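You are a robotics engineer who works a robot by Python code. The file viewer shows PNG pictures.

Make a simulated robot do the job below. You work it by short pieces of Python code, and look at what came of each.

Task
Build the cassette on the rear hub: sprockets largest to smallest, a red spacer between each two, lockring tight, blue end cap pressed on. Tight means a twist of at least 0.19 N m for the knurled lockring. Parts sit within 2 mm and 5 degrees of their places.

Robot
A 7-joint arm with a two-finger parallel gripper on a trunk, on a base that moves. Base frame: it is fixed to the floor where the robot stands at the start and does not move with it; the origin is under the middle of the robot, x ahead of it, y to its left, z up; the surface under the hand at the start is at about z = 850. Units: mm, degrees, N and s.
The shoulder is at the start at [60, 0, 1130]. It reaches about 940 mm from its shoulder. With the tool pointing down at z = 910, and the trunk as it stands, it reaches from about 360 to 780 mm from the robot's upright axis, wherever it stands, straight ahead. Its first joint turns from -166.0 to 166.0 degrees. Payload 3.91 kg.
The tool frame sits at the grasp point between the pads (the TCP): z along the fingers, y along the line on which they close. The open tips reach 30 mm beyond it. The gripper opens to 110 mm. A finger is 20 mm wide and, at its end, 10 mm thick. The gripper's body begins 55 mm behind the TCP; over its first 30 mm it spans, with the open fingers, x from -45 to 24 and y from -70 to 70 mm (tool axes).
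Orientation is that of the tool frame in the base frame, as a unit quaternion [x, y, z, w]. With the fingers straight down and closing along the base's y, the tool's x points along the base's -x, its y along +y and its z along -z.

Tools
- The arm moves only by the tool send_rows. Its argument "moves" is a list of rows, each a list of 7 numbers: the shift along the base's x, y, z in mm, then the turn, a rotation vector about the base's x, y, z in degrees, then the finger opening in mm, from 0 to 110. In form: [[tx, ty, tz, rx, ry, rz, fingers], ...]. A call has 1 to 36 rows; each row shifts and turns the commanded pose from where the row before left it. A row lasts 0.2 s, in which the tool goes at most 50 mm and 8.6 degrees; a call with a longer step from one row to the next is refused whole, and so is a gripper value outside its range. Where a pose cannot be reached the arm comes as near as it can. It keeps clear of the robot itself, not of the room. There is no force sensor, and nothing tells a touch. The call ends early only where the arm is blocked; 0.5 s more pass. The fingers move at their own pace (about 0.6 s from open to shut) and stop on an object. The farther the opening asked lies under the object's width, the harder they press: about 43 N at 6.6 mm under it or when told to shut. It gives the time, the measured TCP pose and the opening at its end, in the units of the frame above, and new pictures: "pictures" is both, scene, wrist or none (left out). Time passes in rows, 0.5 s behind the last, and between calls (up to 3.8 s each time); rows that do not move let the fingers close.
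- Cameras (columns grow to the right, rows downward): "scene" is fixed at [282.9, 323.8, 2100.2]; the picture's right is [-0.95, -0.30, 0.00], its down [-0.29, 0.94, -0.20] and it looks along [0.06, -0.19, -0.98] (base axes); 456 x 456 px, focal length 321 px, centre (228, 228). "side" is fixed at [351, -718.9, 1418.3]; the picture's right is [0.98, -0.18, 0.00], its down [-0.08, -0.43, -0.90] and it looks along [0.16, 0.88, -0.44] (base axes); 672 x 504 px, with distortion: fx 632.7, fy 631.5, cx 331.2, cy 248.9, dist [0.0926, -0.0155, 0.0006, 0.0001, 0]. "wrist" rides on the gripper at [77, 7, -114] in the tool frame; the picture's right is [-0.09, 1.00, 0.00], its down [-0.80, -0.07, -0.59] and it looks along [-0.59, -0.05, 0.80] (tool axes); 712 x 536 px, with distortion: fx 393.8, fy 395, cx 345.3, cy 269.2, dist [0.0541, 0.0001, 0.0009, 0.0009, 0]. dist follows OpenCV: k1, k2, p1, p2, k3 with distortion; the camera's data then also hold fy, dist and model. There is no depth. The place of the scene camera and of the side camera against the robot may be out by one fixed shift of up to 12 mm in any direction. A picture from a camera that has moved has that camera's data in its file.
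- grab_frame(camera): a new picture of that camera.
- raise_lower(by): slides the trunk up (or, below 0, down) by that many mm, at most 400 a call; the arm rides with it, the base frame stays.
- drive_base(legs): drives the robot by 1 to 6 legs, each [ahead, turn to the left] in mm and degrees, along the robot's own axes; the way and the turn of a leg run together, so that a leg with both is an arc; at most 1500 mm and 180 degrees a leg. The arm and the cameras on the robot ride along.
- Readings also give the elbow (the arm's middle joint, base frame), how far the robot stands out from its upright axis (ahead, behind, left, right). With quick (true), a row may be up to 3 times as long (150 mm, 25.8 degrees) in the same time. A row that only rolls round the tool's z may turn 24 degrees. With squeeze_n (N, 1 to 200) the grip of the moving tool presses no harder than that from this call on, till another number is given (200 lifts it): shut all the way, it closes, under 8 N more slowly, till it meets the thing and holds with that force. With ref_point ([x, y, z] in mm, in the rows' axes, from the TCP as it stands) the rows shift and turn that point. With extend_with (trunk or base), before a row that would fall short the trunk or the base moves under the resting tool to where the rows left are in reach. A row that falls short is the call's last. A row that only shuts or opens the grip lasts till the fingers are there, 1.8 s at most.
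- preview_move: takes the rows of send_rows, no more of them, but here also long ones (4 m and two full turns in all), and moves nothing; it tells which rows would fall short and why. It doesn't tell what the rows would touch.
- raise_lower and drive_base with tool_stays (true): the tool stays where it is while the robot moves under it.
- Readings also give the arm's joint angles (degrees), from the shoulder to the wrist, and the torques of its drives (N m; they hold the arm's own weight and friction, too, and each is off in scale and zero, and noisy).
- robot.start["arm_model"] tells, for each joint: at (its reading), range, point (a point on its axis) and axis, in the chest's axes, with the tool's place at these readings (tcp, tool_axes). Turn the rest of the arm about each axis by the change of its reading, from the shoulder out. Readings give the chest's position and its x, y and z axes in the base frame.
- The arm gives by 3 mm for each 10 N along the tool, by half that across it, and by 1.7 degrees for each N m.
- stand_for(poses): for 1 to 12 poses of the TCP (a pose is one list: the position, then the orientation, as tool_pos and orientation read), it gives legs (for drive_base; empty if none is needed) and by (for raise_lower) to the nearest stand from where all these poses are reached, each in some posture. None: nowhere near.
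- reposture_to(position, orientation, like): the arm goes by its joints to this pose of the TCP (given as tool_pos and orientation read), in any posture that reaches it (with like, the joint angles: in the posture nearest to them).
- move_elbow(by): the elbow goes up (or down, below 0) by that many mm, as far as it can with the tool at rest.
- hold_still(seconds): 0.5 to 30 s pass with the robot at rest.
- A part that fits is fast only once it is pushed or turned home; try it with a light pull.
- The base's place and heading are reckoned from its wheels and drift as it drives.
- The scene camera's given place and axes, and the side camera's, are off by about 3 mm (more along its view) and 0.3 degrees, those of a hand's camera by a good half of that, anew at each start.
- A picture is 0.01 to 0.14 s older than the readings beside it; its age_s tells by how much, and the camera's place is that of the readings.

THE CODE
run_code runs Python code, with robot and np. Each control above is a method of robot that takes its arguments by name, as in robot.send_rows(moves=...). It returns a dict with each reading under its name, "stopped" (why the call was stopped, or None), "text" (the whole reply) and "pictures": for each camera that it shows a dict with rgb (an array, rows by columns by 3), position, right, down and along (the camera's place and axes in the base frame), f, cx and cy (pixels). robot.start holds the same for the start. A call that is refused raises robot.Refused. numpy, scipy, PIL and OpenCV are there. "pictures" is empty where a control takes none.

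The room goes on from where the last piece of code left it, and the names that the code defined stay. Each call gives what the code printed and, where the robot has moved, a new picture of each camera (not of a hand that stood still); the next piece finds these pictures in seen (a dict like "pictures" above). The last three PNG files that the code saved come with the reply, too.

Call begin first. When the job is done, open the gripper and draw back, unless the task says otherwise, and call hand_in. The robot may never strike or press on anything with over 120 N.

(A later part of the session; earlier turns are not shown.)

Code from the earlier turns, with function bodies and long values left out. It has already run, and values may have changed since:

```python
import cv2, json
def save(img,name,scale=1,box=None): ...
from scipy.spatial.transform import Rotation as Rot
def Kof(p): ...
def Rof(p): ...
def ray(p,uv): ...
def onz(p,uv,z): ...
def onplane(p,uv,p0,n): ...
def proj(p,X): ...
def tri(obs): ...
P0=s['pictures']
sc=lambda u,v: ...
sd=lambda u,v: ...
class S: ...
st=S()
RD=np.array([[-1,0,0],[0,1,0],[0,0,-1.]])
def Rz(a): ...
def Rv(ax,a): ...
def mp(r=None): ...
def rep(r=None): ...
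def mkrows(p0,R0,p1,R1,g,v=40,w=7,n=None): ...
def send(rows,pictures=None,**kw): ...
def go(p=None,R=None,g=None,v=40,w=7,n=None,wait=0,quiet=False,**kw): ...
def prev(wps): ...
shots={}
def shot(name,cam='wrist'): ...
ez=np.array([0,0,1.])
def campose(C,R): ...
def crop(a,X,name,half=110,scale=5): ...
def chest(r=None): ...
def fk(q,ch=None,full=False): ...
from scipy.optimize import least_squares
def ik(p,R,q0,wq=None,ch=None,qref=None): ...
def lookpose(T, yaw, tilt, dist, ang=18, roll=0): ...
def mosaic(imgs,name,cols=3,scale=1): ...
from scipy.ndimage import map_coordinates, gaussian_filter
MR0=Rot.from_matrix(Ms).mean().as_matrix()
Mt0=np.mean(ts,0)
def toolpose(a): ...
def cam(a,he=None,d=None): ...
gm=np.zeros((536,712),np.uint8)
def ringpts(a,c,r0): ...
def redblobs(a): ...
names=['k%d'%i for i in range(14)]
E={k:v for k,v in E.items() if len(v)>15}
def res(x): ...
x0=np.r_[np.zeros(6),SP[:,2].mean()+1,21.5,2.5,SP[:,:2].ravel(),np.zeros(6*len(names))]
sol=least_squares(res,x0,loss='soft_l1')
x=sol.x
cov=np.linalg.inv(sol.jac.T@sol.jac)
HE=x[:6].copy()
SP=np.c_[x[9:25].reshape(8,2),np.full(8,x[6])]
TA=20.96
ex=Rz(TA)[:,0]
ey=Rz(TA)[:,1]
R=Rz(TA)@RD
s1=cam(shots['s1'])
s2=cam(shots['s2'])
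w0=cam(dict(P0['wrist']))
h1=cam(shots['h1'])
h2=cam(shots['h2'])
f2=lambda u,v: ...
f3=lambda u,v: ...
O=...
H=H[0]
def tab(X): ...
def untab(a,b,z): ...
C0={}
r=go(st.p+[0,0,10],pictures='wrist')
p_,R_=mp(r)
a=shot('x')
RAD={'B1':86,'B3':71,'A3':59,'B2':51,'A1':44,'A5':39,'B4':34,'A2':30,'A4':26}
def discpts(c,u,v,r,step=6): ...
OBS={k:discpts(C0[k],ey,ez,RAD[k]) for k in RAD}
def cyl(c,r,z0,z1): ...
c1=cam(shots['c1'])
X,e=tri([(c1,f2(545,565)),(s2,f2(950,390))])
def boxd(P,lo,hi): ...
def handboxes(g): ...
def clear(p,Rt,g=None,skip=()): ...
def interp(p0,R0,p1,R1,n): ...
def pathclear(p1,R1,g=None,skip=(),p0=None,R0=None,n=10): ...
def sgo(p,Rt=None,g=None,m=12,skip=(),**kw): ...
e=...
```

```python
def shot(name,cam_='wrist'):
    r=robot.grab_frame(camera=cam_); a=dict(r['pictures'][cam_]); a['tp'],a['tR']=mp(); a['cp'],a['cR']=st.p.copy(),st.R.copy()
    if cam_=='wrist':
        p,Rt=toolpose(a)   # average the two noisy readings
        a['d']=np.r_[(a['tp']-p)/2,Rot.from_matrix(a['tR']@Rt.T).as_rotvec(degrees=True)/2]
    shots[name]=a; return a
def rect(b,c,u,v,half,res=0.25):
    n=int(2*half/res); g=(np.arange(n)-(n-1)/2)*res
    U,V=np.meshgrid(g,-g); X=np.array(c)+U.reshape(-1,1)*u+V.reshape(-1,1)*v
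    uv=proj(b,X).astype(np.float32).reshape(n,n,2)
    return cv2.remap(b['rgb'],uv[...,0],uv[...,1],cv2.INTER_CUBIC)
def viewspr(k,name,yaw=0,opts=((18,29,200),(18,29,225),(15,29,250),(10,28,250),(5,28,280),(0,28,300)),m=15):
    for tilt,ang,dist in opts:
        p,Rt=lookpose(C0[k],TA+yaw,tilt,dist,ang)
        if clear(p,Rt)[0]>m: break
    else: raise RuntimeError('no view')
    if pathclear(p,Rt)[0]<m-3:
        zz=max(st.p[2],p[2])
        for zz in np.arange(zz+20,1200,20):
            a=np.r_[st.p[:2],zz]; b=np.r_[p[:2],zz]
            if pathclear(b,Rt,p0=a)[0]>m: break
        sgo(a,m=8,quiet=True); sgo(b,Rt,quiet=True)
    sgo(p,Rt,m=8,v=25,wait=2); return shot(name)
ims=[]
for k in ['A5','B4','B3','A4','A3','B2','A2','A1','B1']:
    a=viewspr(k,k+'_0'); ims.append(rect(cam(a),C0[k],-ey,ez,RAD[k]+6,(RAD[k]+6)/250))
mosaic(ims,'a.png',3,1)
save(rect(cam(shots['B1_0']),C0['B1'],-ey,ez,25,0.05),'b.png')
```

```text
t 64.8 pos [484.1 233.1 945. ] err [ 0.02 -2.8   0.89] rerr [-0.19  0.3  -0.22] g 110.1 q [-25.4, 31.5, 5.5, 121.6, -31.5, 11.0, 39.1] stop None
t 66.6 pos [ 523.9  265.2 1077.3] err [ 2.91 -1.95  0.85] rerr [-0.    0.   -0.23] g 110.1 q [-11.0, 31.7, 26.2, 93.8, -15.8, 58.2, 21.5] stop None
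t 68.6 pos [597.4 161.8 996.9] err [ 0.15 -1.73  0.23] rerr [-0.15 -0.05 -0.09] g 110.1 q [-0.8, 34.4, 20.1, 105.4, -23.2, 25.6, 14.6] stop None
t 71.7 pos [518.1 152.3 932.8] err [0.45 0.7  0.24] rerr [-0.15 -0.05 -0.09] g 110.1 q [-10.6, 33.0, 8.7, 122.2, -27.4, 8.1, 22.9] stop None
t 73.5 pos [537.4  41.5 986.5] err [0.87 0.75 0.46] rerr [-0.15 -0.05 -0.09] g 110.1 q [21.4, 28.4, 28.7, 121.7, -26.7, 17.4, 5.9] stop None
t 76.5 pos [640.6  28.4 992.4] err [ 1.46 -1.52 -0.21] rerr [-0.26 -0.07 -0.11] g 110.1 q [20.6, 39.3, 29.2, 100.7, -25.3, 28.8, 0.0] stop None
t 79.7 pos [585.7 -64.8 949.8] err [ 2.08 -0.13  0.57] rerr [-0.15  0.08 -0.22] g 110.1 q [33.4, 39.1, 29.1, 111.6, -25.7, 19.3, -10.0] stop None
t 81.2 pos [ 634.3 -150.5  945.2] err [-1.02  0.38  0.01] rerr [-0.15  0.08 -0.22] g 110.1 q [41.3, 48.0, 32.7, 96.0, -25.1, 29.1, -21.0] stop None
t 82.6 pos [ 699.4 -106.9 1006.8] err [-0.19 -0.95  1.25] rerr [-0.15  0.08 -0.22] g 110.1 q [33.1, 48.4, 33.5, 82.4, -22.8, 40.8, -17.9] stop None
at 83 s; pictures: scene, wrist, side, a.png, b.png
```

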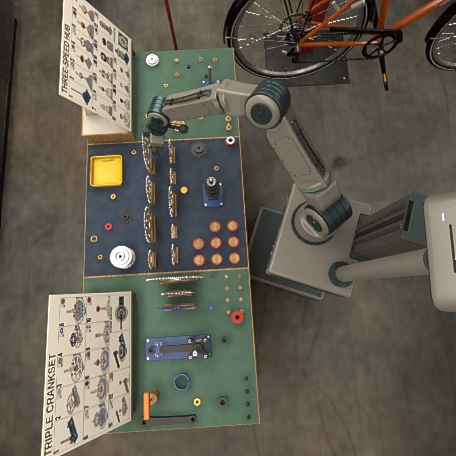

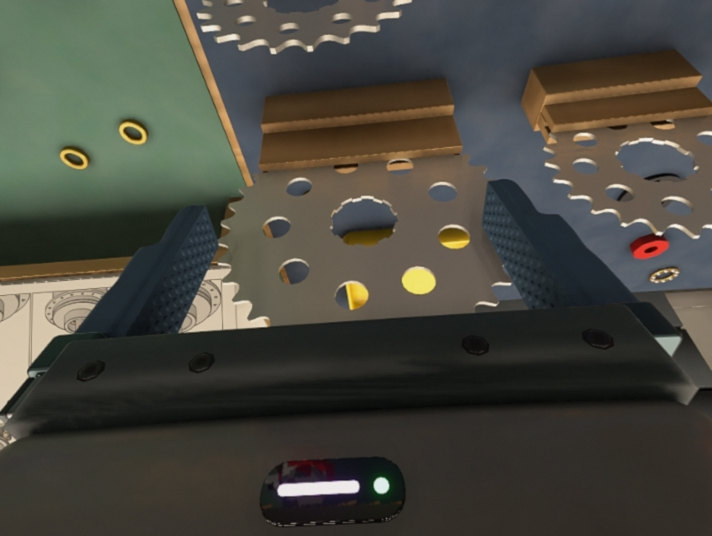

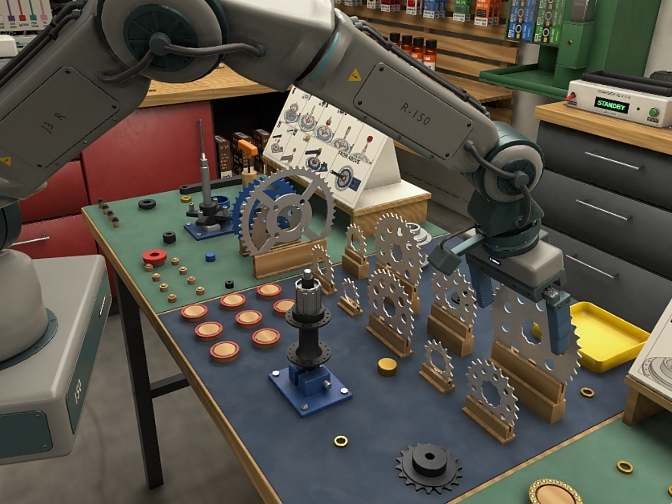

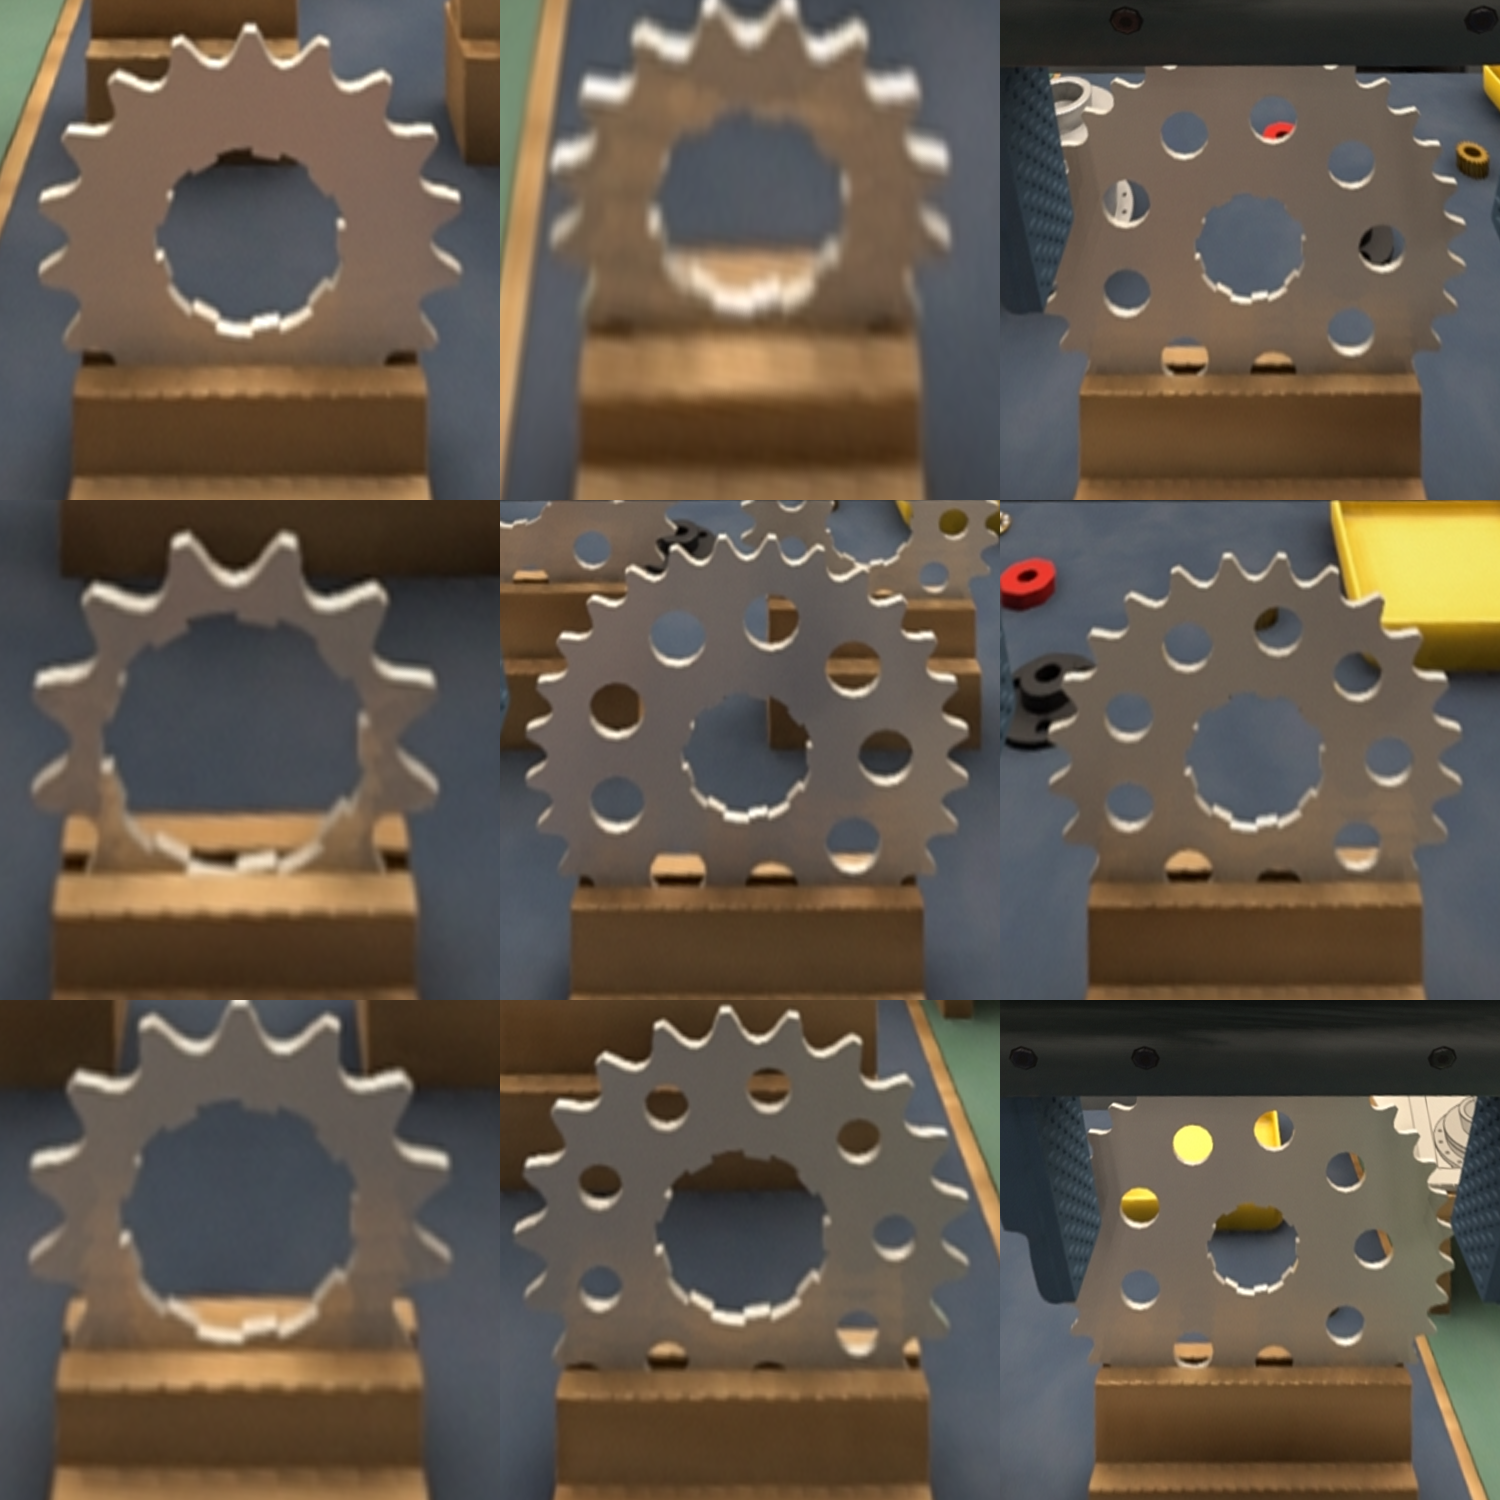

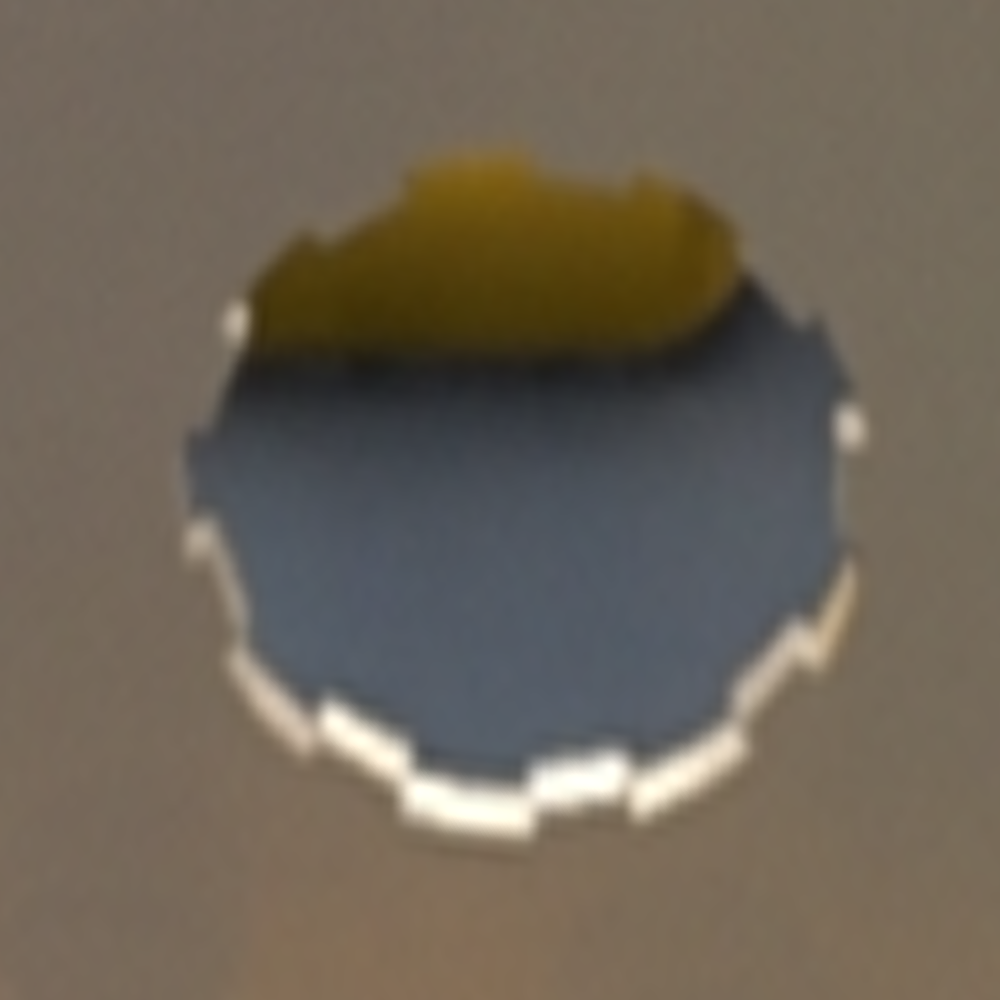

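```python
def moveto(p,Rt,m=12,v=35,wait=2,g=None,skip=()):
    p=np.array(p,float)
    if pathclear(p,Rt,g,skip)[0]<min(m,clear(p,Rt,g,skip)[0]-1):
        for zz in np.arange(max(st.p[2],p[2])+20,1250,20):
            a=np.r_[st.p[:2],zz]; b=np.r_[p[:2],zz]
            if pathclear(b,Rt,g,skip,p0=a)[0]>m+5: break
        sgo(a,m=3,skip=skip,quiet=True); sgo(b,Rt,g,skip=skip,quiet=True)
    return sgo(p,Rt,g,m=min(m,8),skip=skip,v=v,wait=wait)
HT=np.array([H[0],H[1],1012.])
views=[(TA,-16,125,16),(TA+60,-16,125,16),(TA-60,-16,125,16),(TA,0,140,25),(TA+60,15,190,30),(TA+70,30,200,30),(TA-60,15,190,30)]
for v_ in views:
    p,Rt=lookpose(HT,*v_); print(v_,p,clear(p,Rt),ik(p,Rt,st.last['joint angles']))
```

```text
(20.96, -16, 125, 16) [ 496.    -12.02 1006.19] (np.float64(20.6), 'hub', 'f1') (array([ 22.36,  34.23,  30.43, 107.11, -23.8 ,  61.03,  -0.09]), np.float64(0.0008499261738092456))
(80.96000000000001, -16, 125, 16) [ 467.32   20.25 1006.19] (np.float64(20.7), 'hub', 'f1') (array([ 22.77,  29.15,  40.21, 120.2 , -42.99,  52.87, -34.73]), np.float64(0.0009597309062702008))
(-39.04, -16, 125, 16) [ 482.39  -52.98 1006.19] (np.float64(20.7), 'hub', 'f1') (array([ 28.28,  30.91,  22.24, 110.08,  -3.6 ,  54.8 ,  33.91]), np.float64(0.0015283275861423978))
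(20.96, 0, 140, 25) [ 472.87  -20.87 1024.88] (np.float64(24.7), 'hub', 'f1') (array([ 32.23,  22.88,  34.7 , 121.02, -19.51,  41.53,  -5.79]), np.float64(0.0013309466068139944))
(80.96000000000001, 15, 190, 30) [ 455.84  -51.91 1056.16] (np.float64(35.0), 'hub', 'f1') (array([ 73.3 ,  37.2 ,  74.76, 122.05, -28.31,  48.42, -64.36]), np.float64(0.0030468517961879786))
(90.96000000000001, 30, 200, 30) [ 461.55  -70.11 1051.77] (np.float64(39.9), 'hub', 'f1') (array([ 78.74,  54.17,  79.88, 116.29, -27.89,  56.95, -78.24]), np.float64(0.002539180497039405))
(-39.04, 15, 190, 30) [ 425.64   -6.96 1056.16] (np.float64(35.1), 'hub', 'f1') (array([ 20.86,   6.86,  26.94, 135.22, -27.4 ,  30.71,  67.4 ]), np.float64(0.006074568647888792))
at 83 s; pictures: none, as the robot has not moved
```

```python
go(st.p+[-20,0,70],quiet=True)
for i,v_ in enumerate(views):
    p,Rt=lookpose(HT,*v_); moveto(p,Rt); shot('H%d'%i)
go(st.p+[0,0,40],quiet=True)
ims=[rect(cam(shots['H%d'%i]),HT,np.array([1.,0,0]),np.array([0,1.,0]),25,0.07) for i in range(4)]
mosaic(ims,'a.png',2)
ims=[]
for i in (4,5,6):
    b=cam(shots['H%d'%i]); d=HT-b['position']; d[2]=0; d/=np.linalg.norm(d)
    ims.append(rect(b,HT-[0,0,12],np.cross(d,ez),ez,40,0.14))
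mosaic(ims,'b.png',3)
```

```text
t 85.5 pos [ 497.   -14.8 1009.1] err [ 1.   -2.78  2.91] rerr [-0.36  0.06 -0.2 ] g 110.1 q [23.6, 34.3, 31.7, 107.0, -24.6, 61.7, 0.4] stop None
t 87.7 pos [ 468.1   19.4 1007.9] err [ 0.78 -0.85  1.71] rerr [-0.23  0.    0.2 ] g 110.1 q [24.0, 29.4, 41.7, 120.2, -43.8, 53.6, -34.2] stop None
t 91.8 pos [ 482.   -53.8 1006.4] err [-0.39 -0.82  0.21] rerr [-0.18  0.05 -0.11] g 110.1 q [29.1, 30.8, 23.1, 110.1, -4.2, 55.0, 34.4] stop None
t 94.2 pos [ 473.   -22.  1026.1] err [ 0.13 -1.13  1.22] rerr [-0.32 -0.18  0.13] g 110.1 q [31.9, 22.5, 34.2, 121.1, -19.4, 41.6, -6.2] stop None
t 96.6 pos [ 456.2  -54.4 1057.3] err [ 0.36 -2.49  1.14] rerr [0.01 0.03 0.12] g 110.1 q [67.5, 28.0, 63.6, 122.0, -14.0, 45.1, -78.2] stop None
t 97.9 pos [ 462.   -71.6 1054.8] err [ 0.45 -1.49  3.03] rerr [-0.    0.1  -0.09] g 110.1 q [74.5, 41.9, 68.1, 116.2, -11.3, 52.7, -93.9] stop None
t 102.3 pos [ 424.6   -8.7 1056.7] err [-1.04 -1.74  0.54] rerr [-0.04  0.03  0.04] g 110.1 q [22.8, 6.6, 28.7, 135.5, -27.4, 30.9, 67.2] stop None
at 103 s; pictures: scene, wrist, side, a.png, b.png
```

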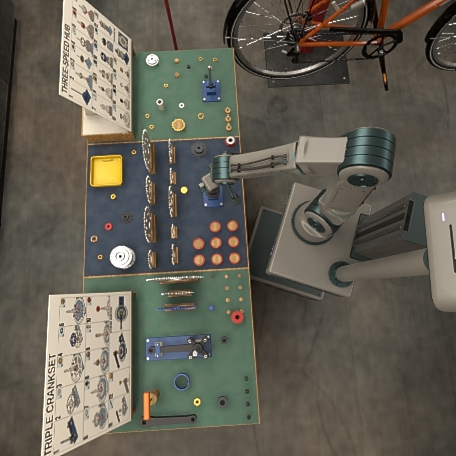

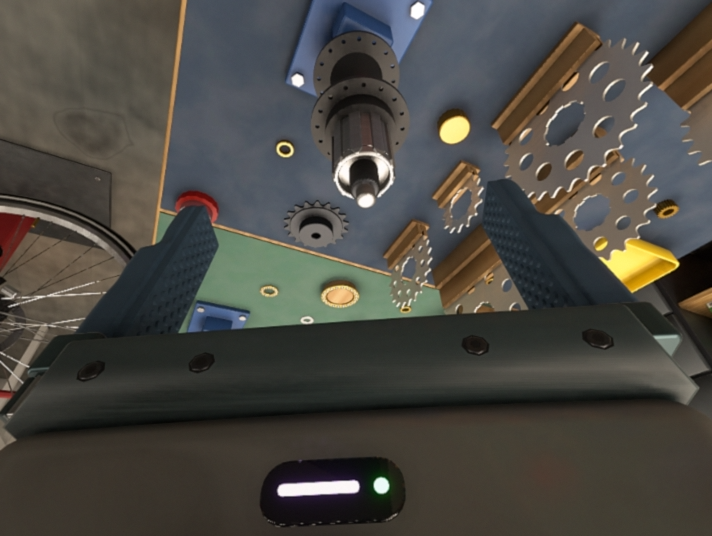

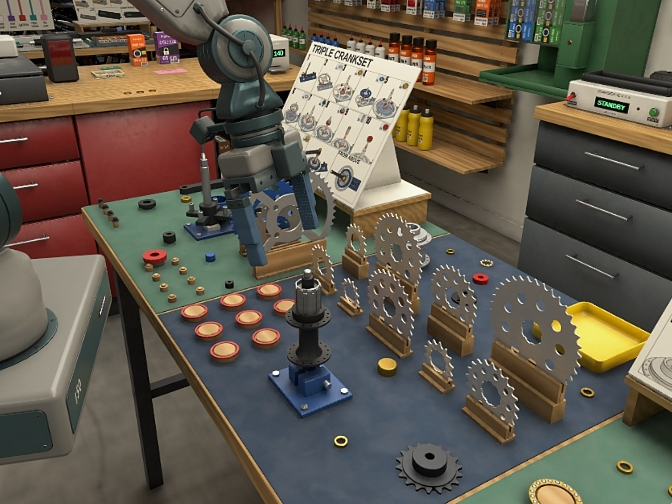

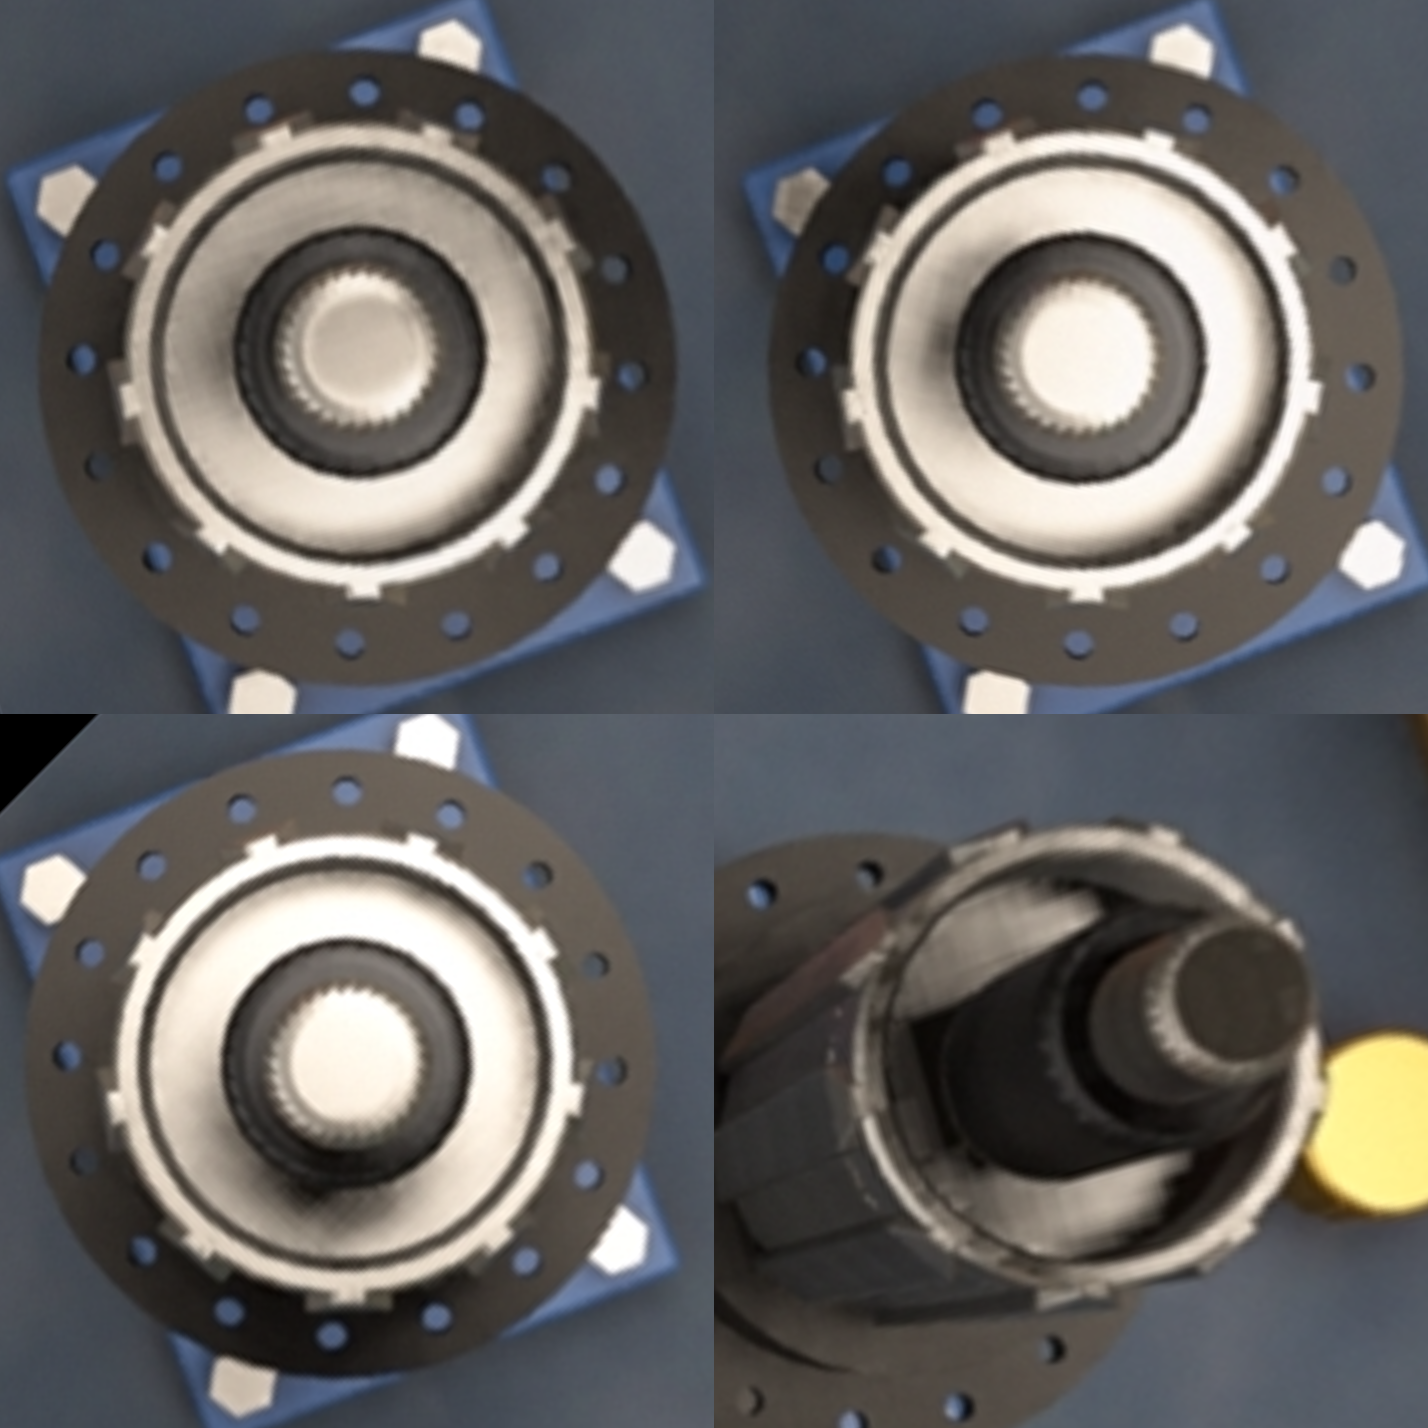

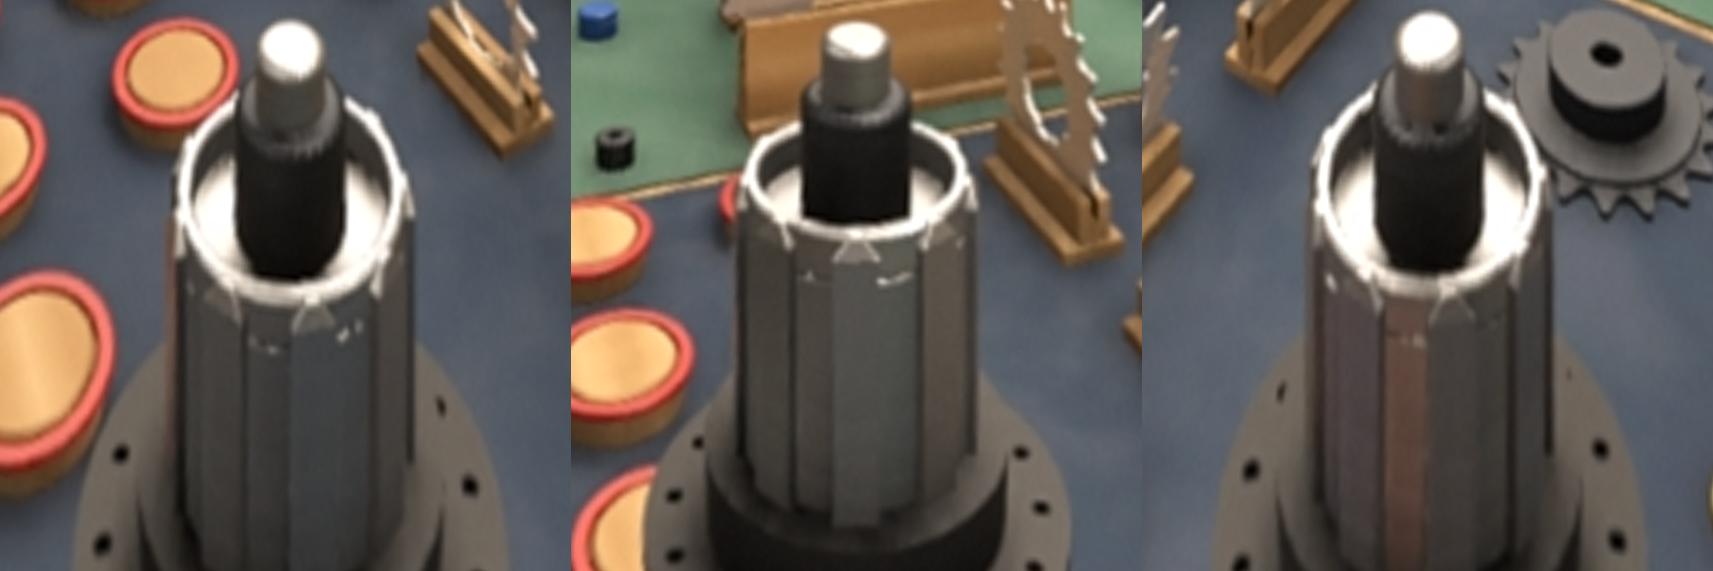

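```python
H=np.array([453.8,-20.7,1034.]); ZT=1015.4; ZS=976.2
def Rplace(psi,up=-1,pitch=0):
    z=np.array([np.cos(np.radians(psi)),np.sin(np.radians(psi)),0]); y=np.array([0,0,up*1.]); x=np.cross(y,z)
    return Rv(np.cross(ez,z),pitch)@np.c_[x,y,z]
rng=np.random.default_rng(0)
for psi,up in [(-59,-1),(-59,1),(-79,-1),(-39,-1),(61,1),(61,-1),(81,-1),(41,1)]:
  for d in (100,45):
    Rt=Rplace(psi,up); p=np.array([H[0],H[1],1005])-Rt[:,2]*d
    sols=[]
    for t in range(8):
        q0=np.array([rng.uniform(-60,60),rng.uniform(0,40),rng.uniform(-50,50),110,rng.uniform(-150,150),rng.uniform(-90,90),rng.uniform(-150,150)])
        q,e=ik(p,Rt,q0,wq=[0,0,.02,0,0,0,0],qref=np.zeros(7))
        if e<0.5 and not any(np.abs(q-s_).max()<15 for s_ in sols): sols.append(q)
    print(psi,up,d,clear(p,Rt,2))
    for q in sols: print('    ',np.round(q),np.round(fk(q,full=True)[2][3]))
for k in ['B1','A4','B4']:
  for yaw in (TA+90,TA-90):
    print(k,yaw,ik(C0[k]+[0,0,RAD[k]+18],Rz(yaw)@RD,[0,30,0,90,0,60,0],wq=[0,0,.02,0,0,0,0],qref=np.zeros(7)))
```

```text
-59 -1 100 (np.float64(40.7), 'hub', 'f1')
     [-46.  48.   0. 133. -75.  90.  91.] [ 276.  219. 1356.]
     [-46.  48.  -0. 133. 105. -90. -89.] [ 276.  219. 1356.]
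     [ 77. -84. 117. 133. -23.  35.  43.] [   8.  377. 1153.]
-59 -1 45 (np.float64(-2.3), 'hub', 'f2')
     [-36.  48.  -0. 135.  95. -90. -87.] [ 309.  181. 1356.]
     [-36.  48.  -0. 135. -85.  90.  93.] [ 309.  181. 1356.]
-59 1 100 (np.float64(40.7), 'hub', 'f2')
     [-46.  48.   0. 133. 105. -90.  91.] [ 276.  219. 1356.]
     [-46.  48.  -0. 133. -75.  90. -89.] [ 276.  220. 1356.]
     [ 77. -84. 117. 133. 157. -35.  43.] [   8.  377. 1153.]
-59 1 45 (np.float64(-2.3), 'hub', 'f2')
     [-36.  48.  -0. 135.  95. -90.  93.] [ 309.  181. 1356.]
     [-36.  48.  -0. 135. -85.  90. -87.] [ 309.  181. 1356.]
-79 -1 100 (np.float64(-25.0), 'cr1', 'wr')
     [-40.  51.   0. 116. -62.  96.  79.] [ 307.  205. 1338.]
     [ -40.   51.   -0.  116.  118.  -96. -101.] [ 307.  205. 1338.]
     [  91.  -81.  117.  116.  164.  -58. -146.] [ 102.  377. 1173.]
-79 -1 45 (np.float64(-2.3), 'hub', 'f2')
     [-33.  50.  -0. 120. -68.  94.  81.] [ 326.  172. 1344.]
     [-33.  50.   0. 120. 112. -94. -99.] [ 326.  172. 1344.]
     [ 94. -84. 115. 120. -16.  49.  33.] [ 125.  375. 1154.]
-39 -1 100 (np.float64(40.7), 'hub', 'f1')
-39 -1 45 (np.float64(-2.3), 'hub', 'f2')
61 1 100 (np.float64(40.7), 'hub', 'f2')
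     [ 50.  49.   0. 126.  70.  92. -86.] [ 263. -237. 1351.]
     [  50.   49.   -0.  126. -110.  -92.   94.] [ 263. -237. 1351.]
     [ -76.  -84. -115.  126.   17.   44.  -36.] [  -1. -376. 1153.]
61 1 45 (np.float64(-2.3), 'hub', 'f2')
     [ 41.  48.   0. 129.  78.  91. -88.] [ 293. -205. 1353.]
     [  41.   48.    0.  129. -102.  -91.   92.] [ 293. -205. 1353.]
61 -1 100 (np.float64(40.7), 'hub', 'f1')
     [  50.   49.   -0.  126. -110.  -92.  -86.] [ 263. -237. 1351.]
     [ 50.  49.   0. 126.  70.  92.  94.] [ 263. -237. 1351.]
     [ -76.  -84. -115.  126. -163.  -44.  -36.] [  -1. -376. 1153.]
61 -1 45 (np.float64(-2.3), 'hub', 'f2')
     [ 106.  111.   79.  129.  -29.   37. -172.] [  -1. -350.  990.]
     [  41.   48.   -0.  129. -102.  -91.  -88.] [ 293. -205. 1353.]
     [ 41.  48.   0. 129.  78.  91.  92.] [ 293. -205. 1353.]
81 -1 100 (np.float64(40.7), 'hub', 'f1')
     [ 43.  53.   0. 109.  57. 100. 105.] [ 301. -224. 1326.]
     [ -92.  -79. -119.  109. -164.  -68.  -34.] [ 107. -375. 1183.]
     [  43.   53.    0.  109. -123. -100.  -75.] [ 301. -224. 1326.]
81 -1 45 (np.float64(-2.3), 'hub', 'f2')
     [ 37.  52.   0. 114.  63.  97. 102.] [ 318. -194. 1335.]
     [  37.   52.   -0.  114. -117.  -97.  -78.] [ 318. -194. 1335.]
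     [  94.  114.   87.  114.  -26.   62. -172.] [  74. -350.  976.]
41 1 100 (np.float64(40.7), 'hub', 'f2')
     [  54.   48.    0.  144.   86.   89. -102.] [ 244. -248. 1355.]
41 1 45 (np.float64(-2.3), 'hub', 'f2')
     [ 42.  48.  -0. 143. -83. -91.  79.] [ 290. -207. 1356.]
     [  42.   48.    0.  143.   97.   91. -101.] [ 290. -207. 1355.]
     [112. 104.  69. 143. 164.  -7. 171.] [ -43. -353. 1027.]
B1 110.96000000000001 (array([   7.26,   54.04,    0.  ,   51.79,   -0.  ,   74.13, -118.22]), np.float64(1.0540197346862627e-11))
B1 -69.03999999999999 (array([ 7.26, 54.04, -0.  , 51.79, -0.  , 74.14, 61.78]), np.float64(2.732921680939293e-13))
A4 110.96000000000001 (array([-19.36,  41.56,   0.  , 101.96,  -0.03,  36.45, -91.56]), np.float64(4.420526040913959e-12))
A4 -69.03999999999999 (array([-19.36,  41.56,  -0.  , 101.96,  -0.03,  36.45,  88.43]), np.float64(1.3384829119575885e-12))
B4 110.96000000000001 (array([-29.86,  45.51,   0.  ,  82.6 ,  -0.03,  51.87, -81.07]), np.float64(1.4997158658152995e-13))
B4 -69.03999999999999 (array([-29.86,  45.51,  -0.  ,  82.6 ,  -0.03,  51.87,  98.92]), np.float64(6.080919796349512e-12))
at 103 s; pictures: none, as the robot has not moved
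```

```python
go(untab(60,-110,1080),R,wait=1)
def toolcam(a,he=None):
    he=HE if he is None else he
    Rc=Rot.from_rotvec(he[3:],degrees=True).as_matrix()@MR0
    b={k:a[k] for k in('f','fy','cx','cy','dist','rgb')}
    b.update(position=Mt0+he[:3],right=Rc[:,0],down=Rc[:,1],along=Rc[:,2]); return b
ims=[]
for g in (110,60,20,0):
    r=go(g=g,wait=4,quiet=True); a=shot('F%d'%g); print(r['grip_width'])
    im=rect(toolcam(a),[10,0,0],np.array([0,1.,0]),np.array([0,0,1.]),85,0.125)[380:1080].copy()
    im=np.clip(im.astype(float)*1.8,0,255).astype(np.uint8)
    for y in (-g/2,g/2): cv2.line(im,(int(679.5+y*8),0),(int(679.5+y*8),40),(255,0,0),1)
    cv2.line(im,(0,59),(1360,59),(255,255,0),1)
    ims.append(im[:420])
mosaic(ims,'a.png',1)
```

```text
t 105.4 pos [ 547.5 -103.6 1080.1] err [-1.68 -1.64  0.1 ] rerr [0.11 0.02 0.02] g 110.1 q [38.9, 28.6, 35.4, 101.3, -19.2, 56.4, -17.0] stop None
110.1
60.2
20.2
0.0
at 111 s; pictures: scene, wrist, side, a.png
```

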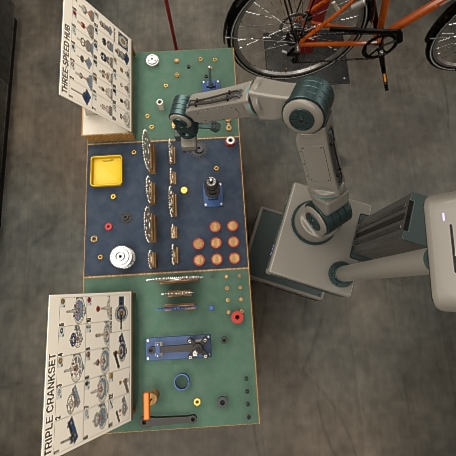

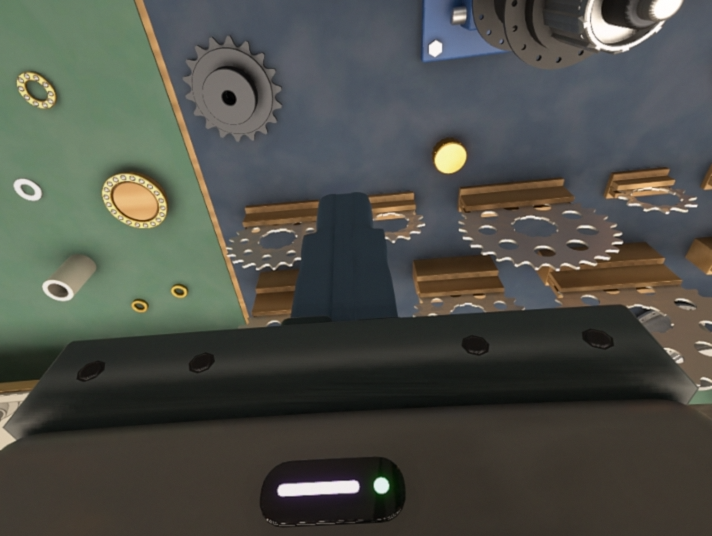

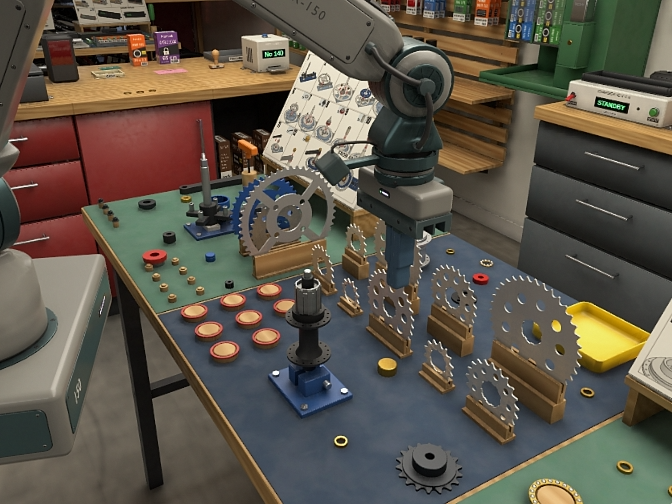

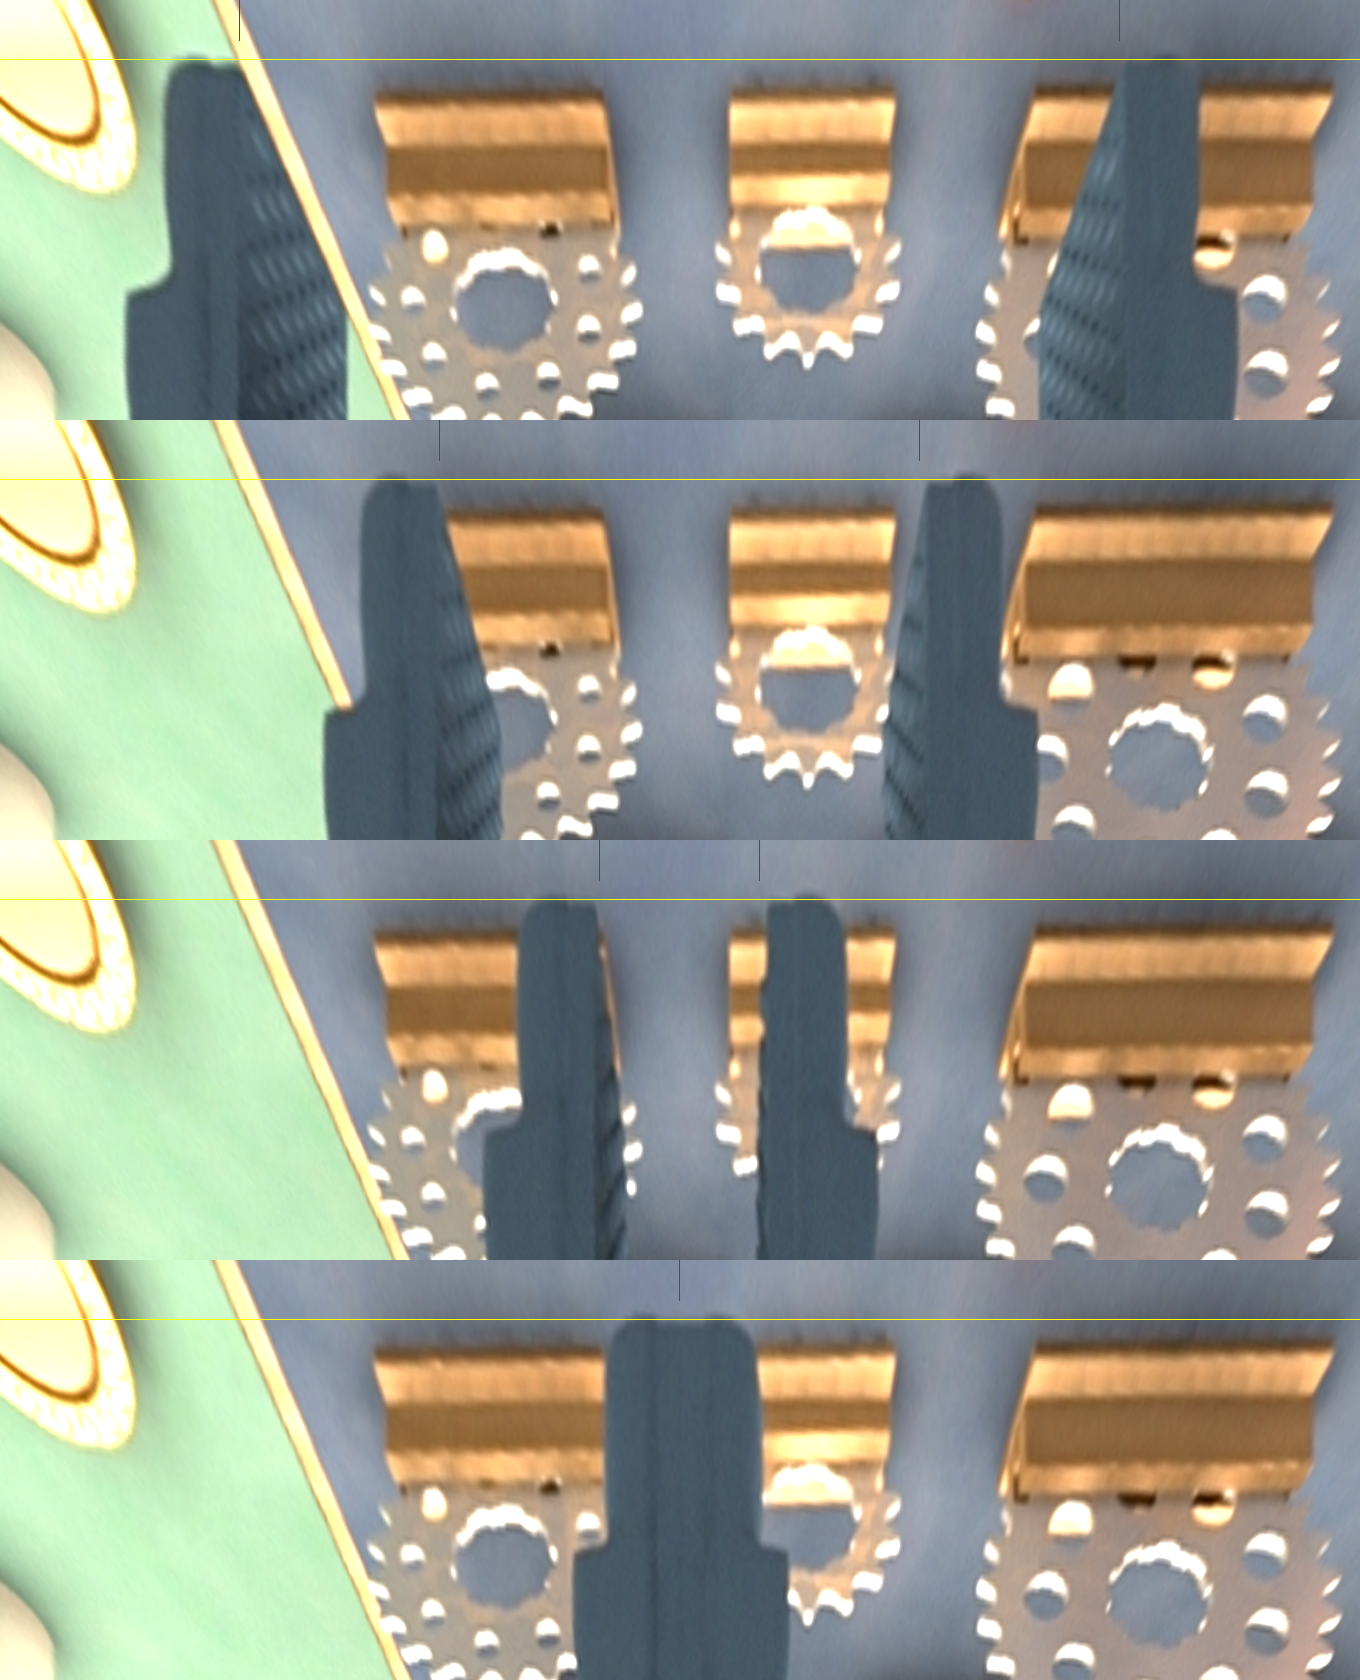

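```python
HE[1]-=0.35
def handboxes(g):
    h=g/2
    return {'f1':([-10,h,0],[10,h+10,30]),'f2':([-10,-h-10,0],[10,-h,30]),'f1b':([-12,h,-55],[12,h+15,3]),'f2b':([-12,-h-15,-55],[12,-h,3]),
     'body':([-45,-70,-85],[24,70,-55]),'body2':([-48,-70,-140],[45,70,-85]),'wr':([-55,-55,-260],[55,55,-140]),'cam':([55,-25,-165],[120,40,-95])}
go(g=110,wait=2,quiet=True)
viewspr('B1','B1_1',35); viewspr('B1','B1_2',-35)
def edgefind(b,P,N,rng_=1.6,minc=14):
    # P: 3D points on the front outline; N: unit vectors pointing out of the face. First colour change from the face outward.
    im=b['rgb'].astype(float); out=[];idx=[]
    u0=proj(b,P); n=proj(b,P+0.2*N)-u0; T=np.cross(N,b['nrm']); t=proj(b,P+0.2*T)-u0
    for i in range(len(P)):
        tt=t[i]/np.linalg.norm(t[i]); nn=np.array([tt[1],-tt[0]]); nn*=np.sign(nn@n[i])
        L=rng_*abs(nn@n[i])/0.2+1.5; ss=np.arange(-L,L+.01,0.2); uv=u0[i]+np.outer(ss,nn)
        if uv.min()<1 or uv[:,0].max()>im.shape[1]-2 or uv[:,1].max()>im.shape[0]-2: continue
        if im.shape[1]==712 and b.get('mask',gm)[uv[:,1].astype(int),uv[:,0].astype(int)].any(): continue
        c=np.stack([map_coordinates(im[...,k],[uv[:,1],uv[:,0]],order=1) for k in range(3)],1)
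        g=np.linalg.norm(c[4:]-c[:-4],axis=1)
        if g.max()<minc*0.45: continue
        pk=[j for j in range(1,len(g)-1) if g[j]>=g[j-1] and g[j]>g[j+1] and g[j]>max(0.45*g.max(),minc*0.45)]
        if not pk: continue
        j=pk[0]; w=g[max(j-3,0):j+4]**2; sj=(ss[2:-2][max(j-3,0):j+4]*w).sum()/w.sum()
        out.append(np.r_[u0[i]+sj*nn,nn]); idx.append(i)
    return np.array(out).reshape(-1,4),np.array(idx,int)
def sprframe(x):
    Rm=Rz(TA+x[3])@Rv([0,1,0],x[4]); n=-Rm[:,0]; u=-Rm[:,1]; v=Rm[:,2]; return untab(*x[:3]),u,v,n
def sprmodel(x,holes):
    # x: a,b,z (front face centre), yaw, lean, phase, r_tab, r_groove, half tab width, hole ring, hole radius
    c,u,v,n=sprframe(x); P=[];N=[]
    for k in range(9):
        t=np.radians(x[5]+40*k)
        for dt,r in [(-3,x[6]),(0,x[6]),(3,x[6]),(15.5,x[7]),(18.5,x[7]),(21.5,x[7]),(24.5,x[7])]:
            e=np.cos(t+np.radians(dt))*u+np.sin(t+np.radians(dt))*v; P.append(c+r*e); N.append(-e)
        if holes:
            hc=c+x[9]*(np.cos(t)*u+np.sin(t)*v)
            for w in np.radians(np.arange(0,360,30)):
                e=np.cos(w)*u+np.sin(w)*v; P.append(hc+x[10]*e); N.append(-e)
    return np.array(P),np.array(N)
def fitspr(names,x0,holes,zmin,show='a.png',half=60,fixphase=False):
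    x=np.array(x0,float); ds=np.zeros((len(names),3))
    for it,rg in enumerate([3,2,1.2,0.9]):
        P,N=sprmodel(x,holes); Es=[]
        for i,nm in enumerate(names):
            b=cam(shots[nm]); b['position']=b['position']+ds[i]; b['nrm']=sprframe(x)[3]
            e,idx=edgefind(b,P,N,rg); k=P[idx,2]>zmin; Es.append((e[k],idx[k]))
        def f(y):
            xx=y[:11]; dd=y[11:].reshape(-1,3); P,_=sprmodel(xx,holes); o=[]
            for i,nm in enumerate(names):
                b=cam(shots[nm]); b['position']=b['position']+dd[i]; e,idx=Es[i]
                o.append(((proj(b,P[idx])-e[:,:2])*e[:,2:]).sum(1)/0.4)
            o+=[3*dd.ravel()/0.45,3*(xx-x0)/np.array([9,9,9,1,2,1.5 if holes else .05,.5,.5,1,3,1.])]
            return np.concatenate(o)
        so=least_squares(f,np.r_[x,ds.ravel()],loss='soft_l1'); x=so.x[:11]; ds=so.x[11:].reshape(-1,3)
    print('x',x,'\nds',ds.ravel(),'n',[len(e[1]) for e in Es],'med',np.median(np.abs(so.fun))*.4)
    c,u,v,n=sprframe(x); P,_=sprmodel(x,holes); ims=[]; rs=half/300
    for i,nm in enumerate(names):
        b=cam(shots[nm]); b['position']=b['position']+ds[i]; im=rect(b,c,u,v,half,rs)
        for q in P: cv2.circle(im,(int(round(299.5+(q-c)@u/rs)),int(round(299.5-(q-c)@v/rs))),1,(255,0,0),-1)
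        ims.append(im)
    if show: mosaic(ims,show,3)
    return x
X={}
X['B1']=fitspr(['B1_0','B1_1','B1_2'],[236.5,-161.5,954.5,0,0,0,16.2,17.3,9,43.5,7],True,920)
```

```text
t 114.2 pos [ 697.6 -148.  1044.9] err [-1.53 -0.37  1.47] rerr [-0.35  0.12 -0.05] g 110.1 q [39.3, 54.4, 43.3, 67.8, -22.9, 62.5, -58.3] stop None
t 116.7 pos [ 661.9  -77.5 1042.5] err [-1.1  -1.76 -0.93] rerr [ 0.24 -0.08 -0.18] g 110.1 q [19.2, 36.2, 18.0, 91.4, -19.6, 40.2, 21.9] stop None
x [ 237.85 -161.9   952.41    0.     -0.59   -0.05   16.     17.35    9.     44.9     7.4 ] 
ds [-0.55 -0.04 -0.25  0.07  0.06 -0.01  0.09 -0.02  0.89] n [143, 141, 139] med 0.16746188345510007
at 117 s; pictures: scene, wrist, side, a.png
```

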